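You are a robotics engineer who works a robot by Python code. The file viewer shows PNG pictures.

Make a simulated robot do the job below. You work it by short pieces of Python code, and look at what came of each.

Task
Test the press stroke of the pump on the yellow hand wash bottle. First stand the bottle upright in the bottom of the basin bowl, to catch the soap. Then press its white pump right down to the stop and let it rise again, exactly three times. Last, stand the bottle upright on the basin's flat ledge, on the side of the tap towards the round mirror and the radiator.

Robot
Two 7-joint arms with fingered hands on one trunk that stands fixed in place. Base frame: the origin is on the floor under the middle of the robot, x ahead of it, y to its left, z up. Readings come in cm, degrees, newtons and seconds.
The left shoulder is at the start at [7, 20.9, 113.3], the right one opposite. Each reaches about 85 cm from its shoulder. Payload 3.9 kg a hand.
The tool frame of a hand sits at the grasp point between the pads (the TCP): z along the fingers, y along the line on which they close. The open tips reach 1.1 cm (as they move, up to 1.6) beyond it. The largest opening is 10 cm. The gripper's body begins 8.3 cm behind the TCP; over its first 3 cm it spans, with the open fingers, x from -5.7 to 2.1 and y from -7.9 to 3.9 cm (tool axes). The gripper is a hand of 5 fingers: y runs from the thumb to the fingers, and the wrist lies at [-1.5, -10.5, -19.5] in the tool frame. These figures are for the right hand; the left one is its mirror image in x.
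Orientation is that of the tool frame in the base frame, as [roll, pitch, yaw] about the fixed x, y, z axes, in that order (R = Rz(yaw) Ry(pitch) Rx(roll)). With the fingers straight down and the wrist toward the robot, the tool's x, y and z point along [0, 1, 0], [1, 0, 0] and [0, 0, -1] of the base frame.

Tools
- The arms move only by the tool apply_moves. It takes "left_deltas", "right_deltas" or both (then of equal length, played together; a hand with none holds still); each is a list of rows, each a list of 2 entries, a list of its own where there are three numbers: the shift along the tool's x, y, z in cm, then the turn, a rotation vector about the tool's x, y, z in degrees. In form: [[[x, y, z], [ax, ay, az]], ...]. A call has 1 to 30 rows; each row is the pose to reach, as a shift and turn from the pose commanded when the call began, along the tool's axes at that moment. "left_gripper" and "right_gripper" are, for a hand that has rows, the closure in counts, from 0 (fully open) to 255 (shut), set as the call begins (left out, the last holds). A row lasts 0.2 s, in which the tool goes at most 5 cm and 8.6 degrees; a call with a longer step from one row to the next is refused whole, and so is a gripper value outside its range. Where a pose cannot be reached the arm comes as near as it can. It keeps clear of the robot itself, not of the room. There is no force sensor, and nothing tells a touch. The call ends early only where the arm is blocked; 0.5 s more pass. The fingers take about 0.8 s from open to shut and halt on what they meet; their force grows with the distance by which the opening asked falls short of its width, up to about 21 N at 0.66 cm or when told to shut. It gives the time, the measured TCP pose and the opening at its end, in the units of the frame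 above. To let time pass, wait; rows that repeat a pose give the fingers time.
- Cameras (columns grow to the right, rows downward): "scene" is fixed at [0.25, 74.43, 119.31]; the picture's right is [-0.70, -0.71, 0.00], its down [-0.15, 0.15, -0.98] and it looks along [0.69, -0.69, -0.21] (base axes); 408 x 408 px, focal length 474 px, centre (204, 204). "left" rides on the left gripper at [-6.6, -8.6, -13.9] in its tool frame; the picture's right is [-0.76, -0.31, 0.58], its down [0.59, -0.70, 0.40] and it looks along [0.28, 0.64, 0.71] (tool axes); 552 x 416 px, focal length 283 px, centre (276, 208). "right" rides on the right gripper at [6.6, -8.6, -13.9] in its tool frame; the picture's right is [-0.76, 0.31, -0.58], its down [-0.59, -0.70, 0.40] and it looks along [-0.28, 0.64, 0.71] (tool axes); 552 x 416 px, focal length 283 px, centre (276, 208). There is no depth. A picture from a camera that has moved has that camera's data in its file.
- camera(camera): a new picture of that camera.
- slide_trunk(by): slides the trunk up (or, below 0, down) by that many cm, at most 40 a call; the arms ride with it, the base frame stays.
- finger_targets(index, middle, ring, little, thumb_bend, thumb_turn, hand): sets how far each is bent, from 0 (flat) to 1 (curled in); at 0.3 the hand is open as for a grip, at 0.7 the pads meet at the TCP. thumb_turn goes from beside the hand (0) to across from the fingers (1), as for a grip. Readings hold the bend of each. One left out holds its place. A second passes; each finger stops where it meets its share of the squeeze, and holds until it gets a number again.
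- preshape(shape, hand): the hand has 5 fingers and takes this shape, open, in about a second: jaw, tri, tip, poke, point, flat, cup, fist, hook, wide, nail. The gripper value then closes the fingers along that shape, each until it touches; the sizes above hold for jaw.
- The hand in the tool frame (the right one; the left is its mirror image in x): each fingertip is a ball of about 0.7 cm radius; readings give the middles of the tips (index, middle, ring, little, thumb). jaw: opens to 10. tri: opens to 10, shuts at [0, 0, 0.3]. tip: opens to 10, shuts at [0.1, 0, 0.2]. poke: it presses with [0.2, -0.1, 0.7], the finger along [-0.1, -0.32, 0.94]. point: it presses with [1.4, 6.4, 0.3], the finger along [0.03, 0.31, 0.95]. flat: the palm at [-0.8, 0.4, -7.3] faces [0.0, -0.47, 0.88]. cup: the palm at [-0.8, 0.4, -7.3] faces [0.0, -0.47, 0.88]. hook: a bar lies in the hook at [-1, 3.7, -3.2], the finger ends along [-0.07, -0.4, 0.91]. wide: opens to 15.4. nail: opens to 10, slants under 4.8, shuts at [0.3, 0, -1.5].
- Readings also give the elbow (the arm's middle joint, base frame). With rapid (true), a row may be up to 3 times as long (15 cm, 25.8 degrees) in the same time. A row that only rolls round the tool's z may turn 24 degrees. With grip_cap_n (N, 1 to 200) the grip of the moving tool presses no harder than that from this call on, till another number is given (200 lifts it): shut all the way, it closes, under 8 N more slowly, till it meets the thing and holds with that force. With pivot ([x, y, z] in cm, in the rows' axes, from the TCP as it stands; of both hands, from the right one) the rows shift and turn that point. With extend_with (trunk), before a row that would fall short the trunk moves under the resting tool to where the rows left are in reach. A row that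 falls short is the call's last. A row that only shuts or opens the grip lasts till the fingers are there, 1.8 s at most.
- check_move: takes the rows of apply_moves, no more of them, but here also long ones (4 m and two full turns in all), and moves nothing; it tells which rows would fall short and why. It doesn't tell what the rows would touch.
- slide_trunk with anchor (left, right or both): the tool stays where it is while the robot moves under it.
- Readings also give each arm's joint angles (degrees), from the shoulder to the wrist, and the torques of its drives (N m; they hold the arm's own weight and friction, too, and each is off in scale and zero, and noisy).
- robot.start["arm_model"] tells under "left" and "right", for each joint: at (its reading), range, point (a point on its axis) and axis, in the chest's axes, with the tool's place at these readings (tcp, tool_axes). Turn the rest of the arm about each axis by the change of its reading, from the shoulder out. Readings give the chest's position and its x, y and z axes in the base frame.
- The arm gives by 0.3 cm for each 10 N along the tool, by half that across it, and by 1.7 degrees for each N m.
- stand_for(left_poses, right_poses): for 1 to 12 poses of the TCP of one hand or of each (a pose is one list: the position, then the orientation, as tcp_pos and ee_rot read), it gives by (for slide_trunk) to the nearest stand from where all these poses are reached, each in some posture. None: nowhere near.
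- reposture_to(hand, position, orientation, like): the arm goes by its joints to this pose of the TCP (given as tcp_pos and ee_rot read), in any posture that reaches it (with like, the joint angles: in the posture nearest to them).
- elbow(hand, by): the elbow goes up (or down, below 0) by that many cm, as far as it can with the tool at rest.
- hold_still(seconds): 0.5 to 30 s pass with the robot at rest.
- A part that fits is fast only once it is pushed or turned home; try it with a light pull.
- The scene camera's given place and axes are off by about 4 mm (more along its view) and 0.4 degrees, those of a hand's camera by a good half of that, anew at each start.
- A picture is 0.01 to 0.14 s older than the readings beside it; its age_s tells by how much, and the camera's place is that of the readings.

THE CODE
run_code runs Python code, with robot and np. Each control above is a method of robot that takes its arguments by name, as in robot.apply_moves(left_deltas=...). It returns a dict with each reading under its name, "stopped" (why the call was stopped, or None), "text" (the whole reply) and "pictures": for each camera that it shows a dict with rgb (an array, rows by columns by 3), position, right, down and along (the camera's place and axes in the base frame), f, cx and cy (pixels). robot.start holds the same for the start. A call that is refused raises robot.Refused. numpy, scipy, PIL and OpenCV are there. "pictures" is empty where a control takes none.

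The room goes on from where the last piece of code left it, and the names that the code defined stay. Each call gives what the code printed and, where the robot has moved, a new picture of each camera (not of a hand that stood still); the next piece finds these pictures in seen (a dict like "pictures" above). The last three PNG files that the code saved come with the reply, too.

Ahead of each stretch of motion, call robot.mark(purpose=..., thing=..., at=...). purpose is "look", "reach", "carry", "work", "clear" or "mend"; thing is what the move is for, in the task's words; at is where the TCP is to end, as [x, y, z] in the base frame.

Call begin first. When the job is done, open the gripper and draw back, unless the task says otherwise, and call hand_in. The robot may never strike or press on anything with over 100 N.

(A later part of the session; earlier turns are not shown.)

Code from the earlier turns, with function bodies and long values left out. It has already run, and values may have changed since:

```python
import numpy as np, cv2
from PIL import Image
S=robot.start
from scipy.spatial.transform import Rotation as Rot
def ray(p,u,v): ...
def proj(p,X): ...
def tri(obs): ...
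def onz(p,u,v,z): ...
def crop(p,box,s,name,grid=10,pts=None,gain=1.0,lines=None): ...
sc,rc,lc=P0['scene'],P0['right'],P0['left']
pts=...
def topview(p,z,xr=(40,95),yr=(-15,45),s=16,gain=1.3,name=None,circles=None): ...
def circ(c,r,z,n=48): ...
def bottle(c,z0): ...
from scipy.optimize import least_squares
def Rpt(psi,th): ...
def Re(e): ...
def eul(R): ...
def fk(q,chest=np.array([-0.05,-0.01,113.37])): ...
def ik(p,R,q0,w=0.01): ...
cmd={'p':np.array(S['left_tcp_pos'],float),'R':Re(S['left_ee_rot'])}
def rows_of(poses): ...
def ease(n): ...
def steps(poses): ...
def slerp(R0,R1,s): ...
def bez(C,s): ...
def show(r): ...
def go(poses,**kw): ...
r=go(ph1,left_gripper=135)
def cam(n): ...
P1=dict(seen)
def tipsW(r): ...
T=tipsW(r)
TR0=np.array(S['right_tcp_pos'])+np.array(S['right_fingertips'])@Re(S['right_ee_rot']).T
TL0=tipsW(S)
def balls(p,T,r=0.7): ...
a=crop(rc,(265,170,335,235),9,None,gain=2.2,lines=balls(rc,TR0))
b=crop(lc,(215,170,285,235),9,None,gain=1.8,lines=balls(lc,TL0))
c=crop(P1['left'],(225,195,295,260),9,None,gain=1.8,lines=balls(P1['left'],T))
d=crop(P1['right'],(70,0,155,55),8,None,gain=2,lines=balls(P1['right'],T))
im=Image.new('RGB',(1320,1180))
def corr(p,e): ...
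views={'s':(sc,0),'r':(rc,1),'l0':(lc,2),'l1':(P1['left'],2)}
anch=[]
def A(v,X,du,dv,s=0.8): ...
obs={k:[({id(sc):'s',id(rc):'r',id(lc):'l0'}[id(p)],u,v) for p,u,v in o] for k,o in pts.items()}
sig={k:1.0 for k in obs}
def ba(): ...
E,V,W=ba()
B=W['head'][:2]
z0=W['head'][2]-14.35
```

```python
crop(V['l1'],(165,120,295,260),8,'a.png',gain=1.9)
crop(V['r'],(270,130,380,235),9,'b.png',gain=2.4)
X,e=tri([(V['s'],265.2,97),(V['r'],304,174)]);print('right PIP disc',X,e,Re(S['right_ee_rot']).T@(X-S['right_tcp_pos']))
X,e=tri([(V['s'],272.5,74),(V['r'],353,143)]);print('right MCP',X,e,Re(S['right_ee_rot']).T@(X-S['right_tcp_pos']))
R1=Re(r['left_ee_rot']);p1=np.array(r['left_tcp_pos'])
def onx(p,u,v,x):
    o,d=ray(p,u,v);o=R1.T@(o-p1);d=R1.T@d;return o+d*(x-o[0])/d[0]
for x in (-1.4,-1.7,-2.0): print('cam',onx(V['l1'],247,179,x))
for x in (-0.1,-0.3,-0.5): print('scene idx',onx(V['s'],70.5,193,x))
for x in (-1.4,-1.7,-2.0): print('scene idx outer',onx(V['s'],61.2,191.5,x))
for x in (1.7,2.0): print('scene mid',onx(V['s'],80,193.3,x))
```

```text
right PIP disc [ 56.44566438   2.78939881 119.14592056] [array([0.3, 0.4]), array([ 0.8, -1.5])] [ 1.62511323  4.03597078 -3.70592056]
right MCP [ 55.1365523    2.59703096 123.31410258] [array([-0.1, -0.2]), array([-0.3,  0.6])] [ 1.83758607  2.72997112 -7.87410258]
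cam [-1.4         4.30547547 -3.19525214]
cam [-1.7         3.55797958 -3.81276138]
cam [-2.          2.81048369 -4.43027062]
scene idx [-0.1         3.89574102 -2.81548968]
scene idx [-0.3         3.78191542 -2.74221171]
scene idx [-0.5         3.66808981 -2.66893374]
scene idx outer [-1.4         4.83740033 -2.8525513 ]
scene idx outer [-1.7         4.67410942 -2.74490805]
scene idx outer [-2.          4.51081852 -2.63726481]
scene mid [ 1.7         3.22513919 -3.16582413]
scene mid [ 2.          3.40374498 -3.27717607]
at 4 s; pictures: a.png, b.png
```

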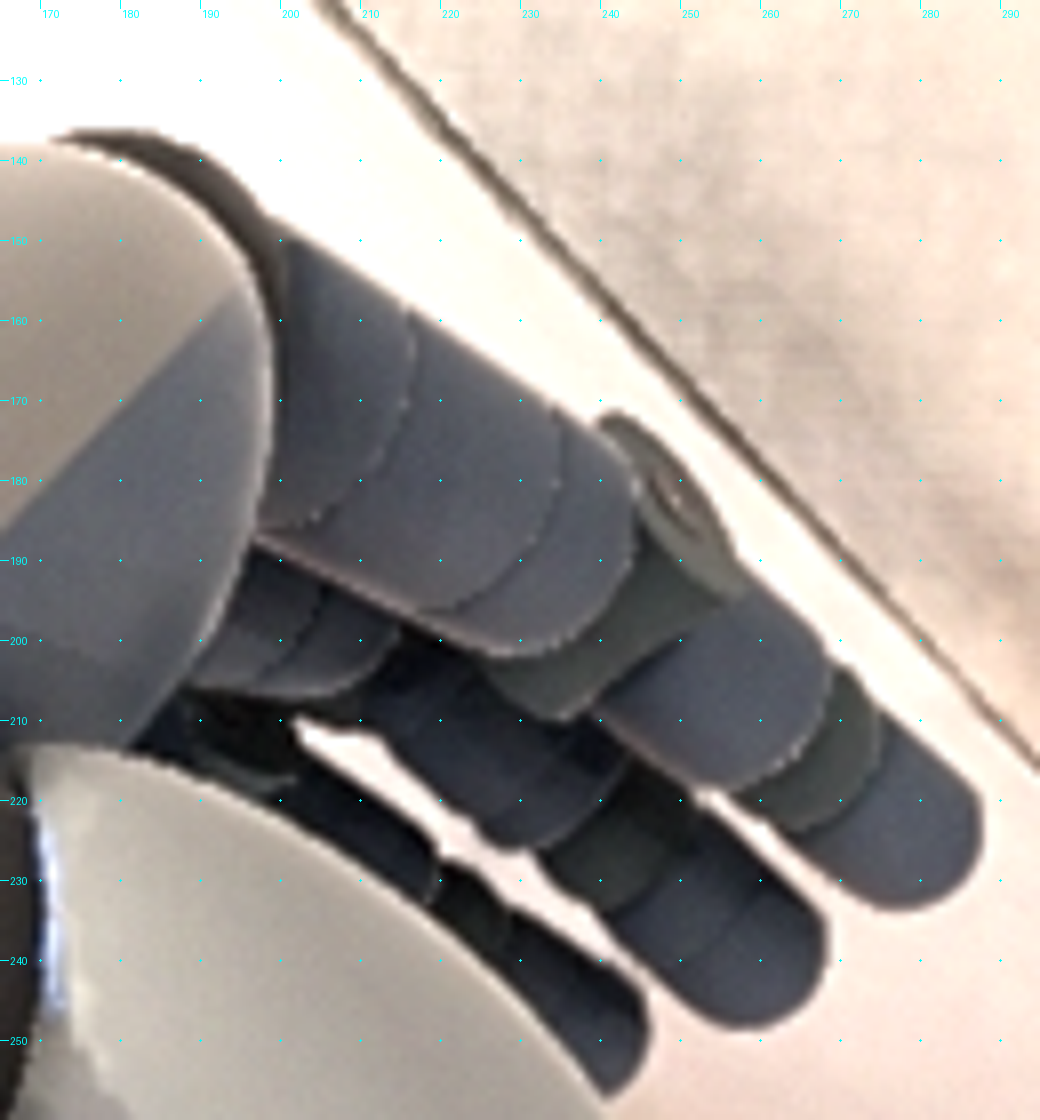

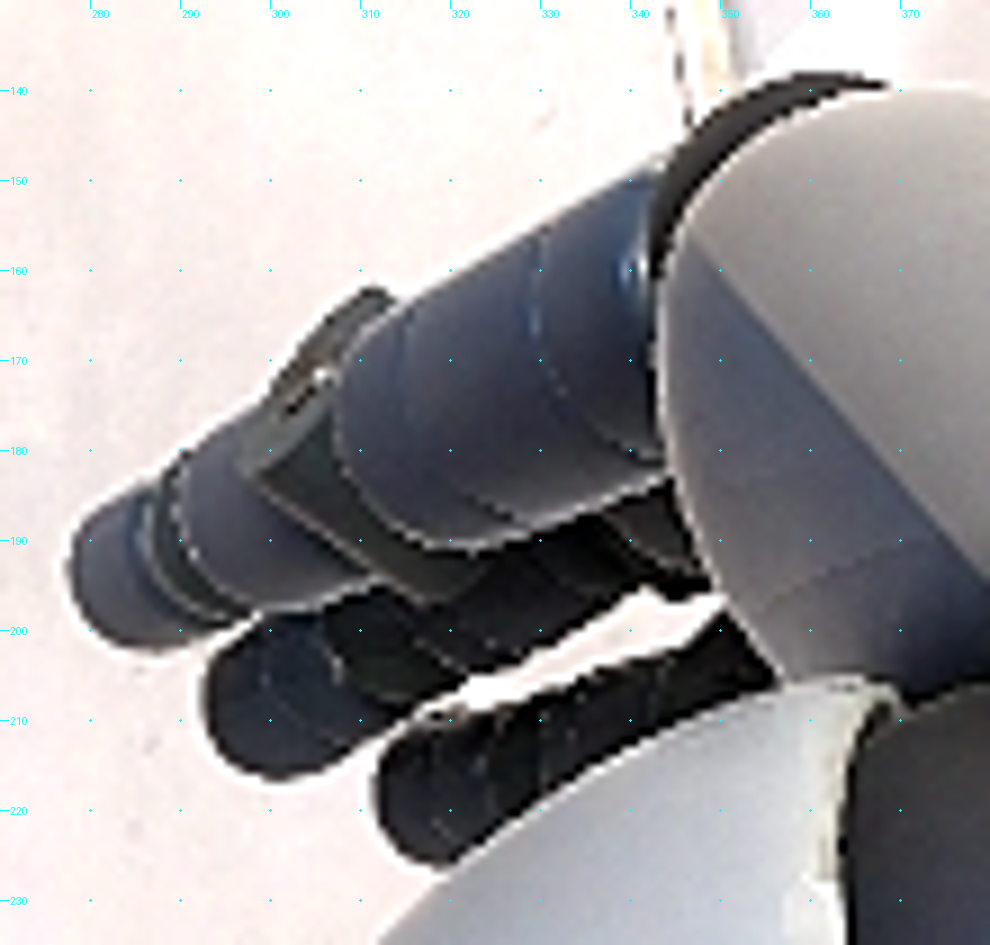

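```python
Rg=Rpt(13,78)
G=np.array([70.18,33.10,93.52])-Rg@np.array([0.2,-0.05,0.38]);print(G)
p0,R0=cmd['p'].copy(),cmd['R'].copy()
ph=[]
for s in ease(8):
    u=min(1,s/0.5);u=u*(2-u)
    ph.append((np.r_[p0[:2]+(G[:2]-p0[:2])*u,p0[2]+(G[2]-p0[2])*s],slerp(R0,Rg,u)))
print(steps(ph));ck=robot.check_move(left_deltas=rows_of(ph))['text'];print(ck)
if 'every row is in reach' in ck:
    r=go(ph);show(r);print(np.round(tipsW(r),2))
    def cc(n): return corr(cam(n),E[{'scene':0,'right':1,'left':2}[n]])
    P2={n:cc(n) for n in ('scene','right','left')};r2=r
    crop(P2['scene'],(50,200,135,320),9,'a.png',gain=1.6,lines=balls(P2['scene'],tipsW(r)))
    crop(P2['right'],(50,0,180,130),8,'b.png',gain=1.9,lines=balls(P2['right'],tipsW(r)))
    crop(P2['left'],(190,160,400,350),5,'c.png',gain=1.4,lines=bottle(B,z0))
```

```text
[70.28238648 33.17495299 93.93327843]
(np.float64(1.39), np.float64(4.93))
every row is in reach
left fingertips at the last pose, as now bent (base frame): [[70.2, 36.2, 93.6], [68.6, 35.8, 93.3], [67.0, 35.7, 93.2], [65.3, 35.4, 94.3], [71.0, 30.0, 93.6]]
stopped None
time 5.8
left_tcp_pos [70.31, 33.18, 93.87]
left_ee_rot [179.9, 12.0, -167.0]
left_width 4.7
left_bend [0.51, 0.51, 0.51, 0.51, 0.51, 1.0]
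left_fingertips [[-0.59, 2.96, 0.4], [1.12, 3.04, 0.41], [2.66, 3.26, 0.08], [4.26, 3.27, -1.26], [0.01, -3.22, 0.38]]
left_joint angles [100.9, 20.8, 58.2, 43.2, -63.9, -110.3, 163.1]
left_joint torques [20.84, 0.47, 3.11, -3.98, -0.79, -0.7, 0.04]
left_elbow [34.53, 28.64, 117.35]
chest position [-0.07, 0.06, 113.78]
right_tcp_pos [53.11, 0.0, 115.41]
cmd [70.28 33.17 93.93] [-180.   12. -167.] err [ 0.03  0.01 -0.06] [0.1  0.02 0.02]
[[70.29 36.21 93.61]
 [68.64 35.92 93.24]
 [67.06 35.77 93.24]
 [65.26 35.37 94.22]
 [71.1  30.06 93.49]]
at 6 s; pictures: scene, left, a.png, b.png, c.png
```

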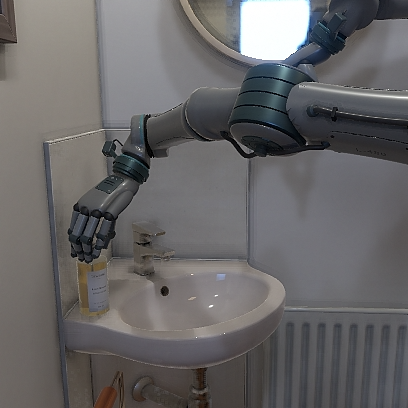

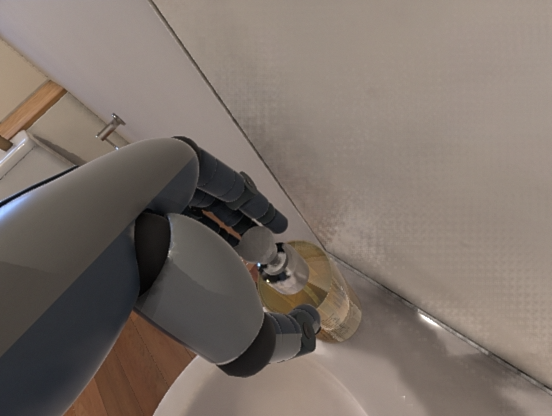

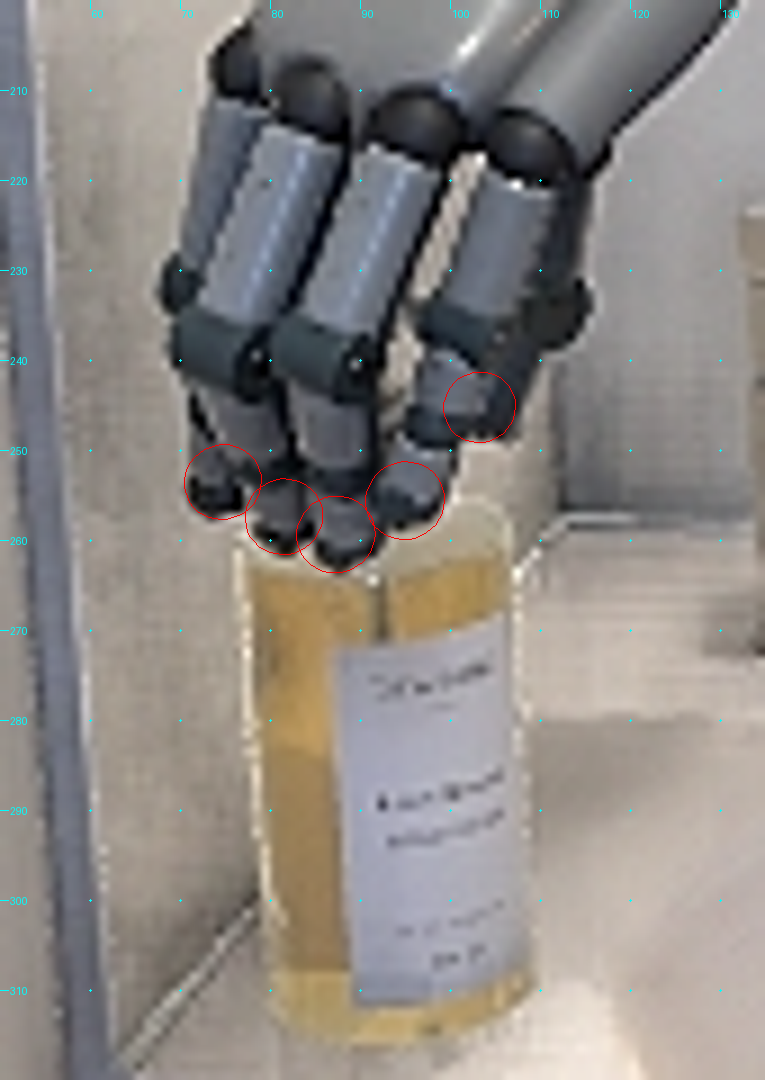

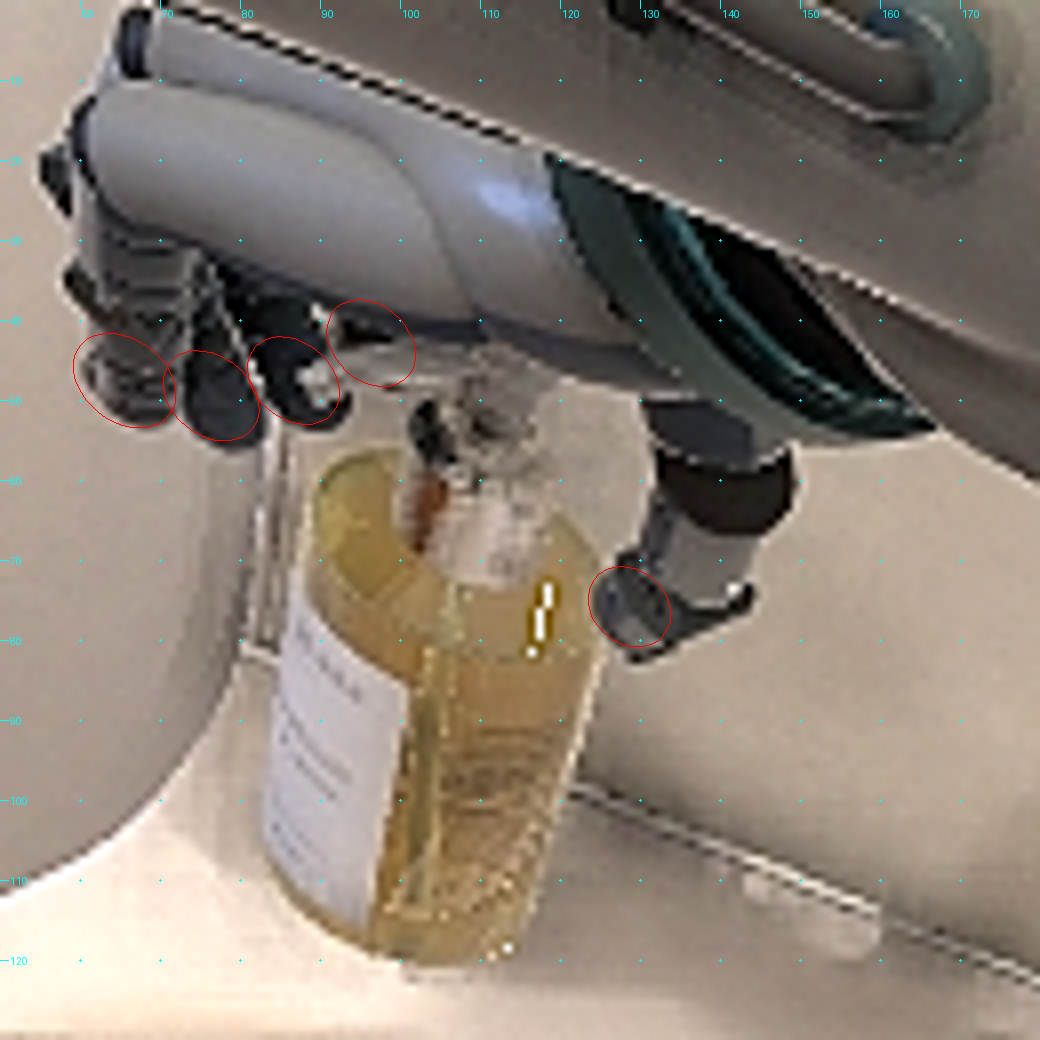

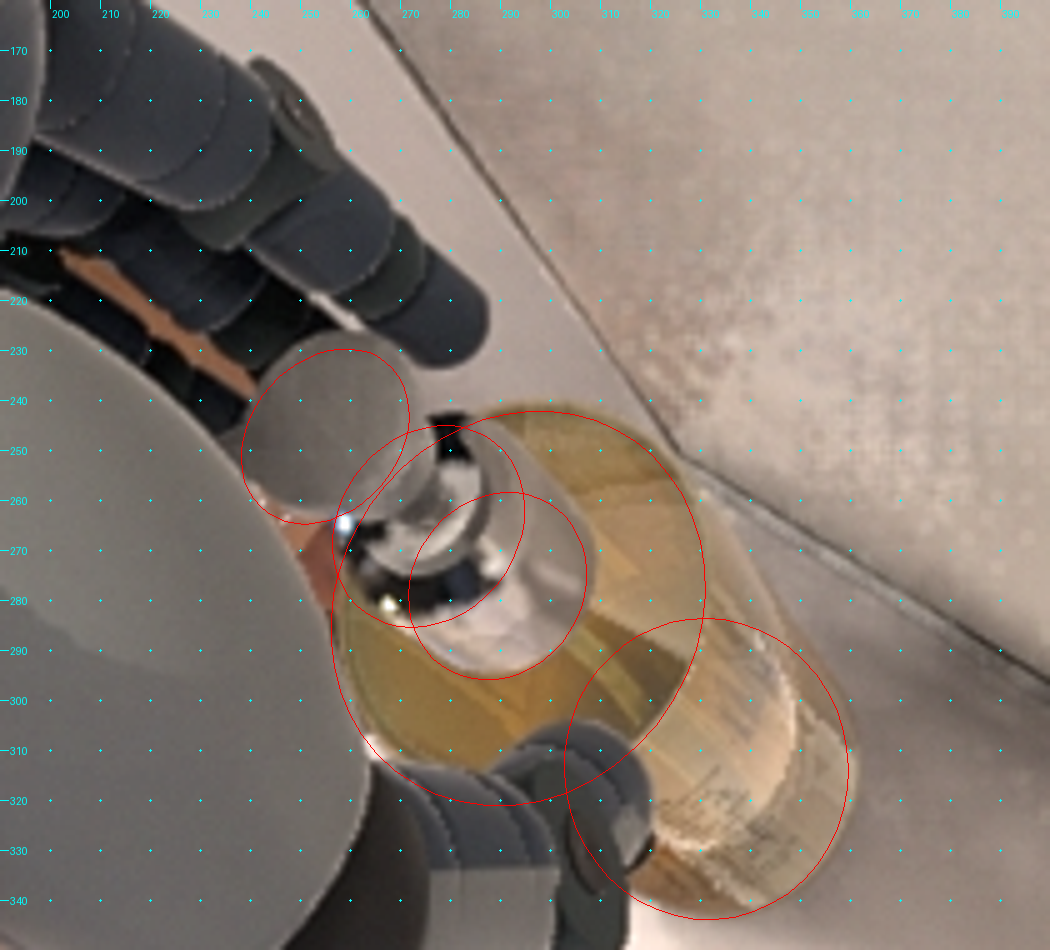

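```python
hold=lambda n=1:[(cmd['p'].copy(),cmd['R'].copy())]*n
r=go(hold(2),left_gripper=222);show(r);print(np.round(tipsW(r),2))
P3={n:cc(n) for n in ('scene','right','left')};r3=r
crop(P3['scene'],(50,200,135,320),9,'a.png',gain=1.6,lines=bottle(B,z0))
crop(P3['right'],(50,0,180,130),8,'b.png',gain=1.9,lines=bottle(B,z0))
crop(P3['left'],(190,160,400,350),5,'c.png',gain=1.4,lines=bottle(B,z0))
```

```text
stopped None
time 7.3
left_tcp_pos [70.31, 33.2, 93.89]
left_ee_rot [179.9, 12.0, -167.0]
left_width 1.51
left_bend [0.63, 0.62, 0.69, 0.67, 0.6, 1.0]
left_fingertips [[-0.68, 1.51, 0.39], [0.99, 1.61, 0.37], [2.79, 0.92, 0.01], [4.24, 1.15, -1.07], [-0.06, -1.84, 0.28]]
left_joint angles [100.9, 20.8, 58.2, 43.2, -63.9, -110.4, 163.1]
left_joint torques [21.17, 0.11, 3.5, -4.18, -0.75, -0.65, 0.0]
left_elbow [34.49, 28.74, 117.22]
chest position [-0.07, 0.07, 113.78]
right_tcp_pos [53.1, 0.03, 115.43]
cmd [70.28 33.17 93.93] [-180.   12. -167.] err [ 0.03  0.03 -0.04] [0.1  0.02 0.02]
[[70.7  34.84 93.65]
 [69.08 34.57 93.33]
 [67.45 33.48 93.3 ]
 [65.79 33.34 94.06]
 [70.84 31.43 93.63]]
at 7 s; pictures: scene, left, a.png, b.png, c.png
```

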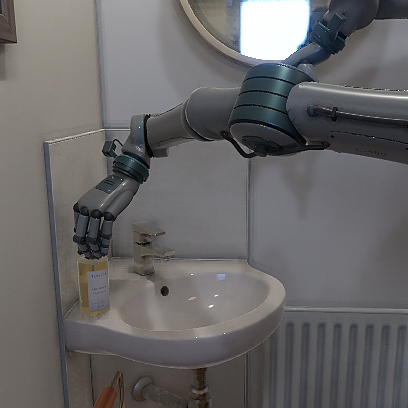

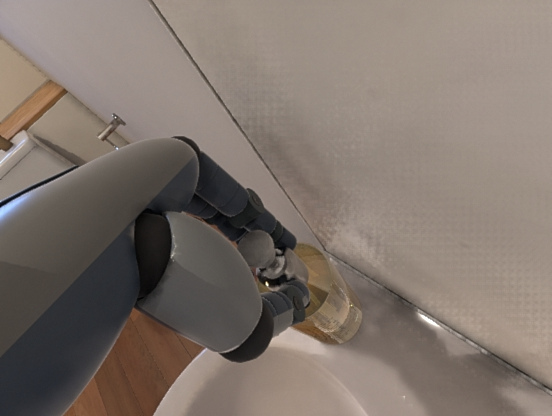

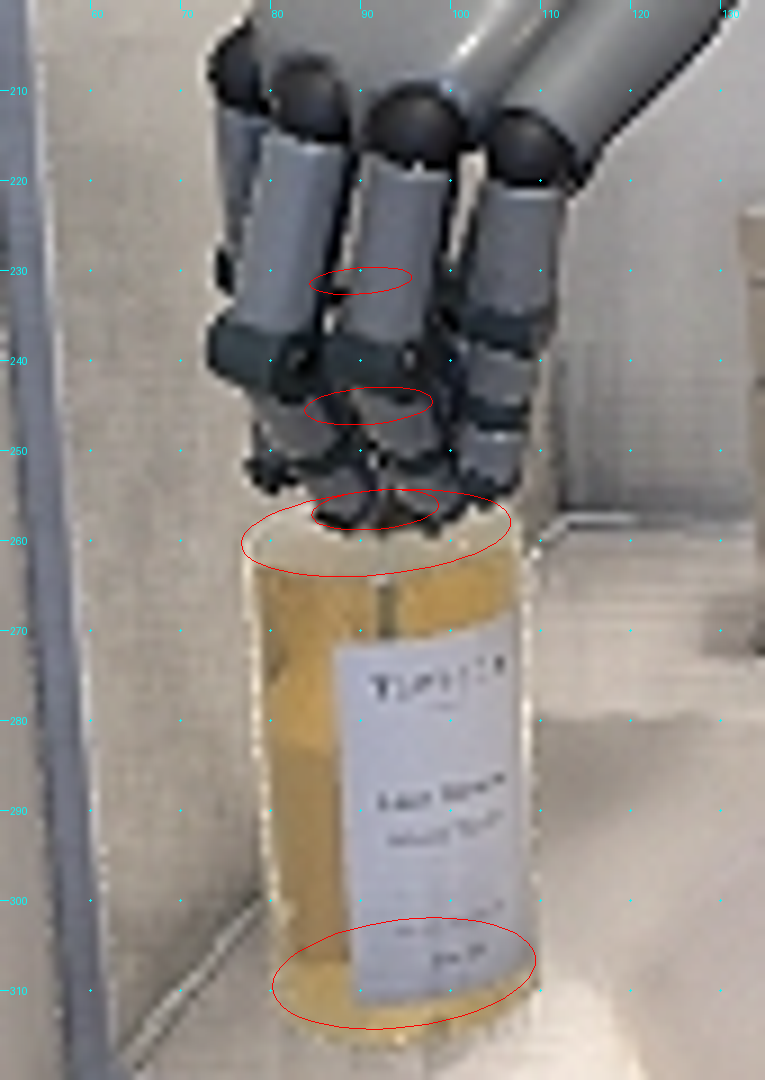

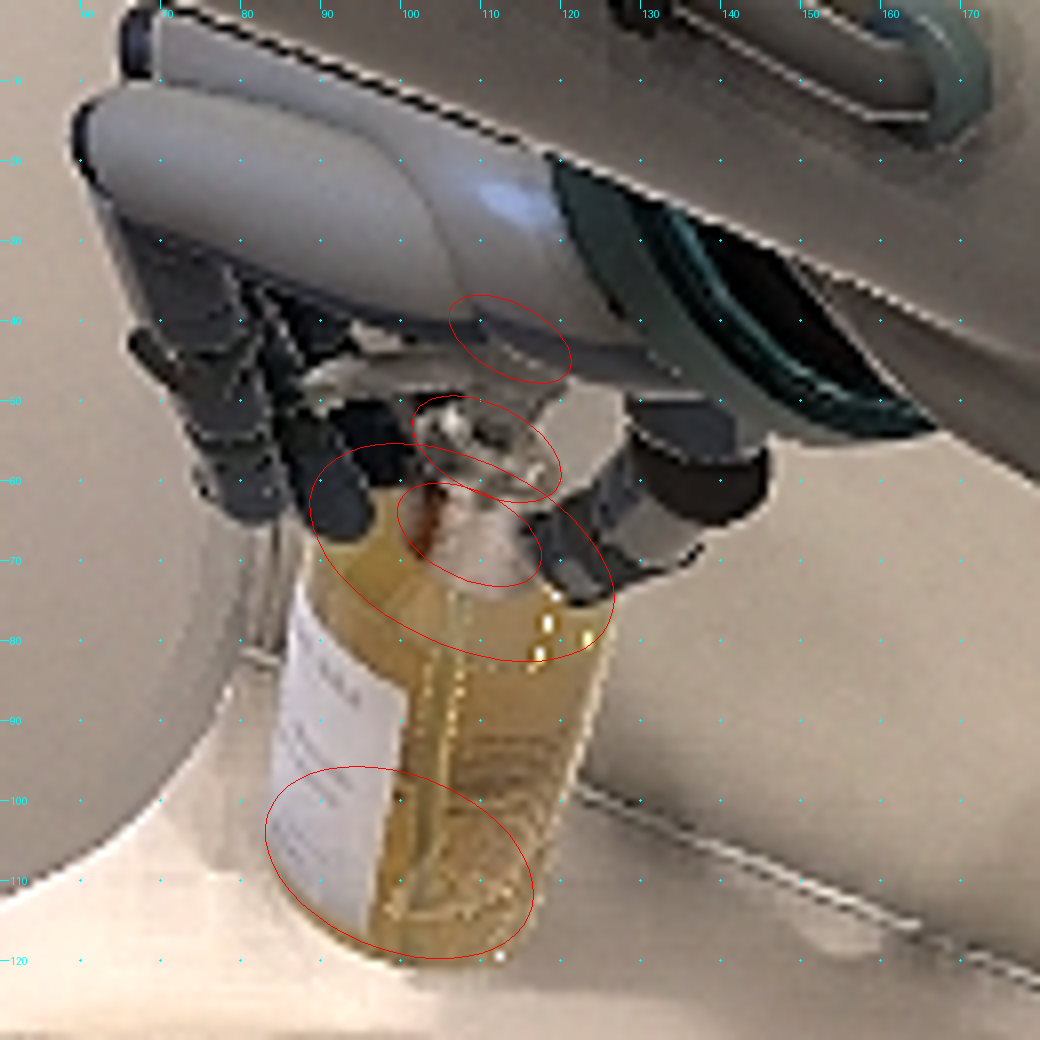

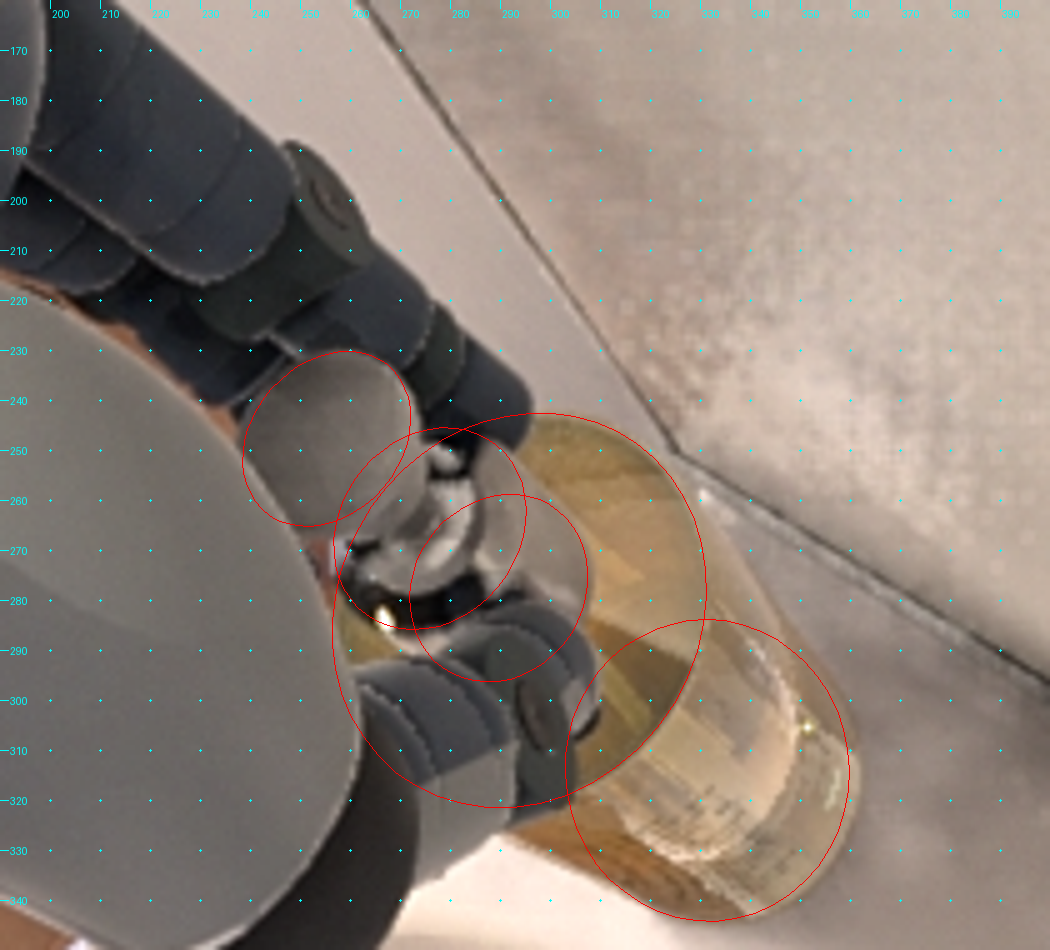

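```python
robot.mark(purpose="carry",thing="yellow hand wash bottle",at=[61.8,15.3,84.5])
p0=cmd['p'].copy()
ph=[(bez([p0,p0+[0,0,1.5],p0+[-0.9,-0.8,2.0]],s),Rg) for s in ease(5)]
r=go(ph,left_gripper=245);show(r);print(np.round(tipsW(r),2))
P4={n:cc(n) for n in ('scene','right','left')};r4=r
dl=np.array(r['left_tcp_pos'])-np.array(r3['left_tcp_pos'])
crop(P4['scene'],(50,200,135,320),9,'a.png',gain=1.6,lines=bottle(B+dl[:2],z0+dl[2]))
crop(P4['right'],(50,0,180,130),8,'b.png',gain=1.9,lines=bottle(B+dl[:2],z0+dl[2]))
crop(P4['left'],(190,160,400,350),5,'c.png',gain=1.4,lines=bottle(B+dl[:2],z0+dl[2]))
```

```text
stopped None
time 8.8
left_tcp_pos [69.47, 32.37, 95.89]
left_ee_rot [179.9, 12.0, -167.0]
left_width 1.44
left_bend [0.64, 0.62, 0.69, 0.67, 0.6, 1.0]
left_fingertips [[-0.84, 1.39, 0.37], [1.11, 1.69, 0.4], [2.79, 0.92, 0.01], [4.24, 1.15, -1.07], [0.06, -1.83, 0.16]]
left_joint angles [104.7, 22.6, 57.3, 49.0, -61.2, -113.3, 166.8]
left_joint torques [21.79, 0.34, 3.81, -4.35, -1.03, -0.97, 0.08]
left_elbow [34.44, 29.71, 119.31]
chest position [-0.03, 0.08, 113.77]
right_tcp_pos [53.02, 0.02, 115.43]
cmd [69.38 32.37 95.93] [-180.   12. -167.] err [ 0.09 -0.   -0.04] [0.1  0.02 0.02]
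[[70.03 33.93 95.71]
 [68.11 33.79 95.27]
 [66.61 32.65 95.3 ]
 [64.95 32.51 96.06]
 [69.86 30.58 95.72]]
at 9 s; pictures: scene, left, a.png, b.png, c.png
```

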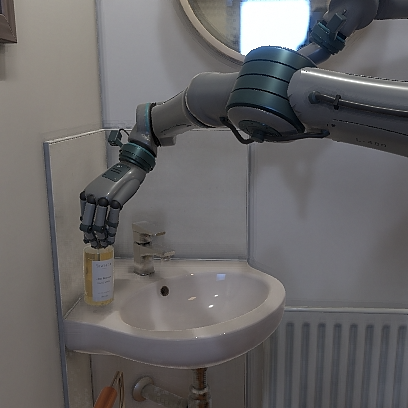

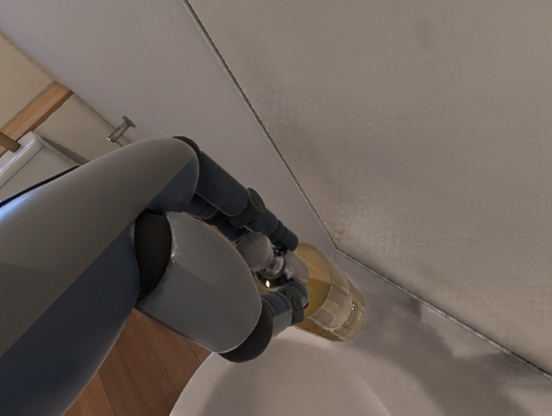

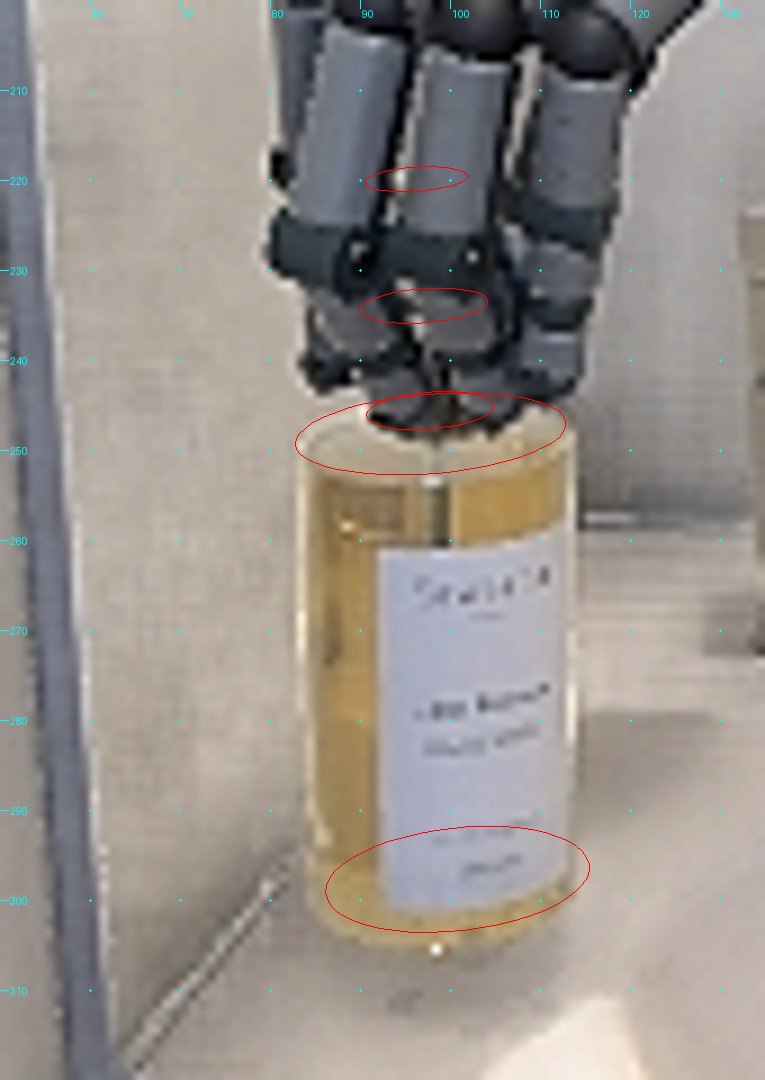

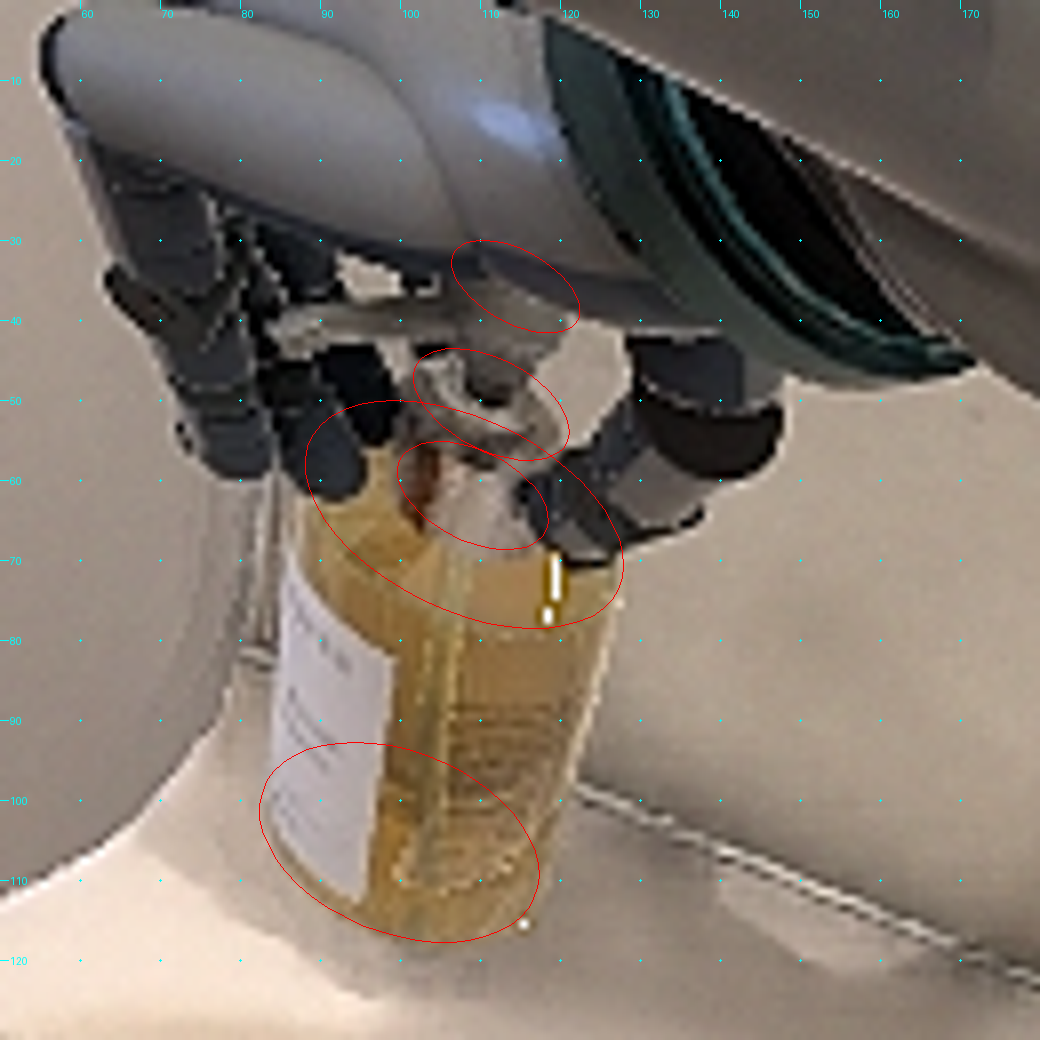

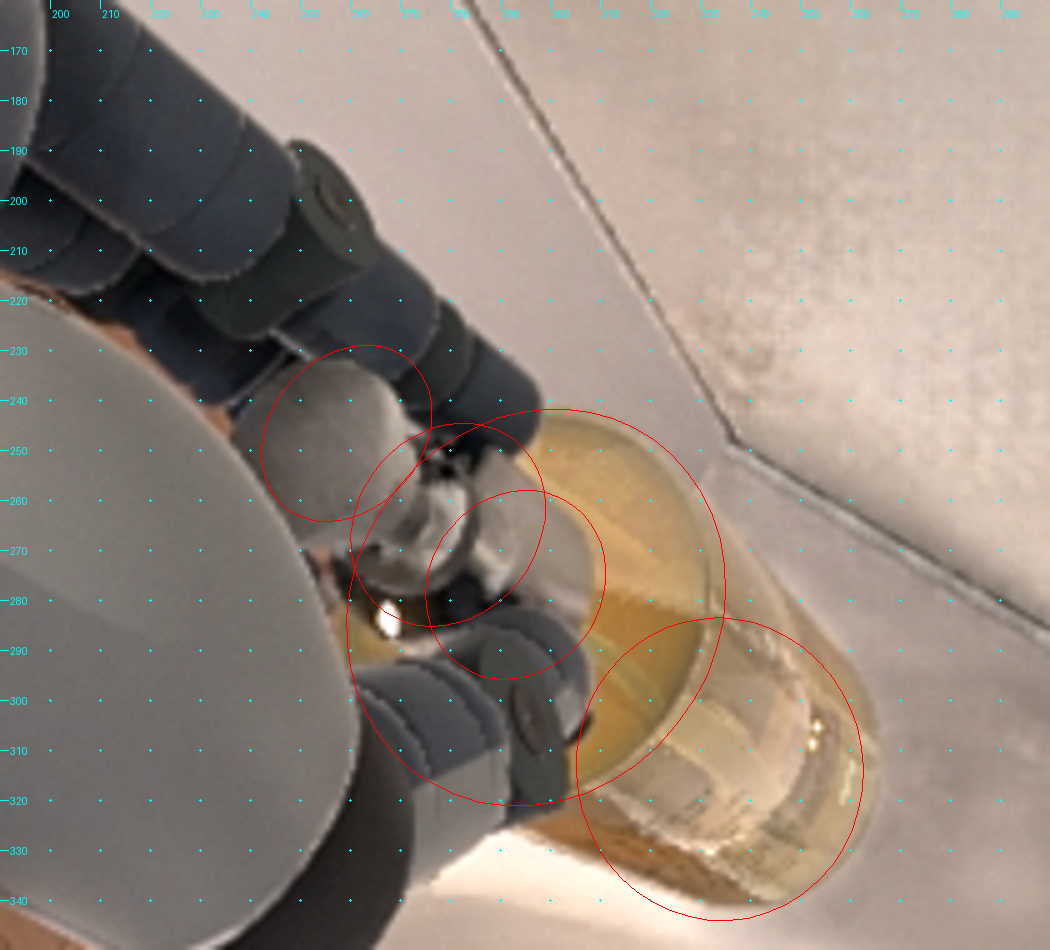

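```python
# left camera in tool frame (calibrated)
Rt=Re(r4['left_ee_rot']);pt=np.array(r4['left_tcp_pos']);c4=P4['left']
CT={k:Rt.T@c4[k] for k in('right','down','along')};CT['position']=Rt.T@(c4['position']-pt)
def vcam(p,R):
    q=dict(c4);q['position']=p+R@CT['position']
    for k in('right','down','along'):q[k]=R@CT[k]
    return q
D=W['drain'].copy()
p0=cmd['p'].copy()
for s in np.linspace(0,1,11):
    p=bez([p0,[65,28,97],[61.9,19,97],[61.9,15.3,94]],s);R=Rpt(13-68*s,78+2*min(1,2*s));v=vcam(p,R)
    print(round(s,1),np.round(p,1),np.round(v['position'],1),np.round(proj(v,D)))
crop(V['s'],(180,355,225,408),14,'a.png',gain=2.2,lines=[[[D[0],D[1],60],[D[0],D[1],73]]])
crop(V['r'],(90,205,140,252),16,'b.png',gain=1.6,lines=[circ(D,2.75,D[2])])
crop(V['l0'],(428,162,474,202),16,'c.png',gain=1.1,lines=[circ(D,2.75,D[2])])
```

```text
0.0 [69.4 32.4 95.9] [ 74.5  25.3 110.2] [330. 549.]
0.1 [68.1 30.9 96.2] [ 72.4  23.3 110.5] [364. 533.]
0.2 [66.9 29.3 96.4] [ 70.4  21.2 110.7] [391. 508.]
0.3 [65.8 27.5 96.6] [ 68.4  19.  110.8] [409. 476.]
0.4 [64.9 25.5 96.6] [ 66.5  16.9 110.8] [417. 442.]
0.5 [64.  23.6 96.5] [ 64.7  14.7 110.7] [418. 410.]
0.6 [63.3 21.6 96.3] [ 63.   12.8 110.5] [411. 383.]
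0.7 [62.7 19.8 95.9] [ 61.3  11.  110.1] [400. 361.]
0.8 [62.3 18.1 95.5] [ 59.9   9.5 109.6] [387. 345.]
0.9 [62.  16.6 94.8] [ 58.6   8.3 109. ] [374. 334.]
1.0 [61.9 15.3 94. ] [ 57.6   7.5 108.2] [362. 329.]
at 9 s; pictures: a.png, b.png, c.png
```

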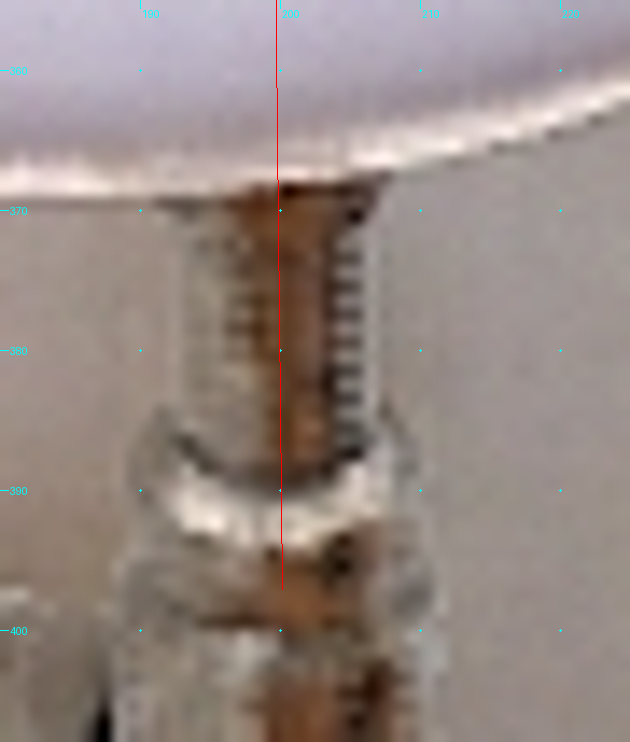

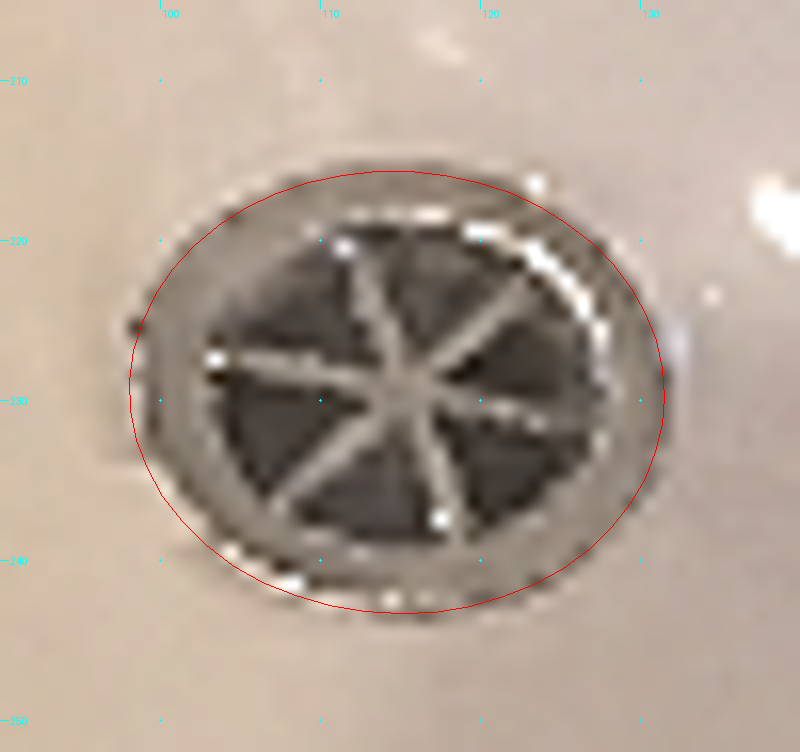

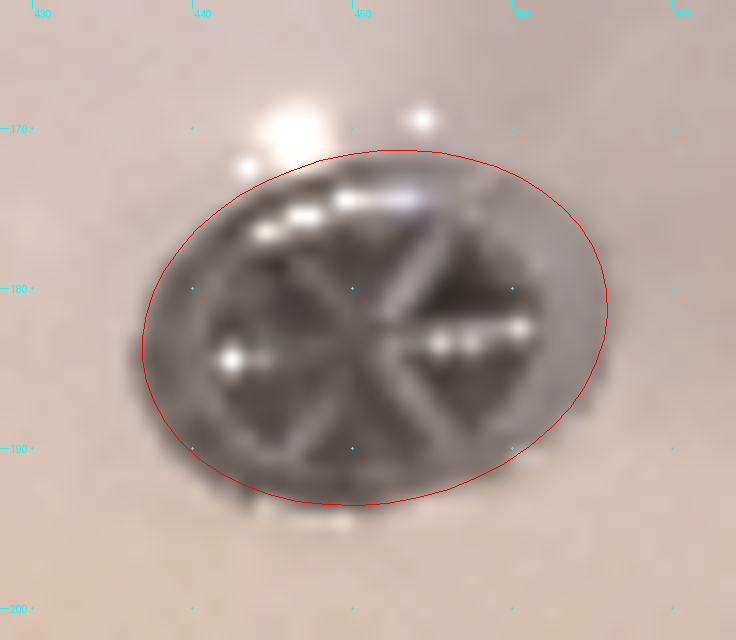

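```python
ph=[(bez([p0,[65,28,97],[61.9,19,97],[61.9,15.2,94.5]],s),Rpt(13-68*s,78+2*min(1,2*s))) for s in ease(18)]
print(steps(ph));ck=robot.check_move(left_deltas=rows_of(ph))['text'];print(ck)
if 'every row is in reach' in ck:
    r=go(ph);show(r)
    P5={n:cc(n) for n in ('scene','right','left')};r5=r
    BM=[(2.55,0.2),(2.55,9.55),(1.2,10.0),(1.2,12.1),(0.95,14.6)];z0=82.32
    off=np.array([0.2,-0.1,0.38]);Bc=np.array(r['left_tcp_pos'])+Re(r['left_ee_rot'])@off;print(Bc)
    L=bottle(Bc[:2],Bc[2]-11.2)
    crop(P5['scene'],(160,190,245,320),9,'a.png',gain=1.6,lines=L)
    crop(P5['right'],(60,140,220,270),7,'b.png',gain=1.9,lines=L+[circ(D,2.75,D[2])])
    crop(P5['left'],(220,200,420,380),6,'c.png',gain=1.4,lines=L+[circ(D,2.75,D[2])])
```

```text
(np.float64(1.78), np.float64(5.65))
every row is in reach
left fingertips at the last pose, as now bent (base frame): [[63.5, 15.3, 94.2], [62.6, 17.0, 93.9], [61.1, 17.9, 94.0], [60.4, 19.4, 94.8], [60.4, 14.2, 94.3]]
stopped None
time 12.9
left_tcp_pos [61.95, 15.21, 94.5]
left_ee_rot [180.0, 10.2, 125.1]
left_width 1.44
left_bend [0.64, 0.63, 0.69, 0.67, 0.6, 1.0]
left_fingertips [[-0.63, 1.39, 0.4], [0.99, 1.63, 0.38], [2.79, 0.92, 0.01], [4.24, 1.15, -1.07], [-0.03, -1.88, 0.19]]
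left_joint angles [108.7, 42.9, 66.7, 102.0, -93.0, -85.6, 129.2]
left_joint torques [17.19, -0.74, 8.66, -2.62, -1.01, -0.35, 0.05]
left_elbow [29.31, 38.51, 120.23]
chest position [-0.01, 0.01, 113.93]
right_tcp_pos [52.99, -0.0, 115.43]
cmd [61.9 15.2 94.5] [180.  10. 125.] err [0.05 0.01 0.  ] [-0.16 -0.11  0.1 ]
[61.79369487 15.25848825 94.09058872]
at 13 s; pictures: scene, left, a.png, b.png, c.png
```

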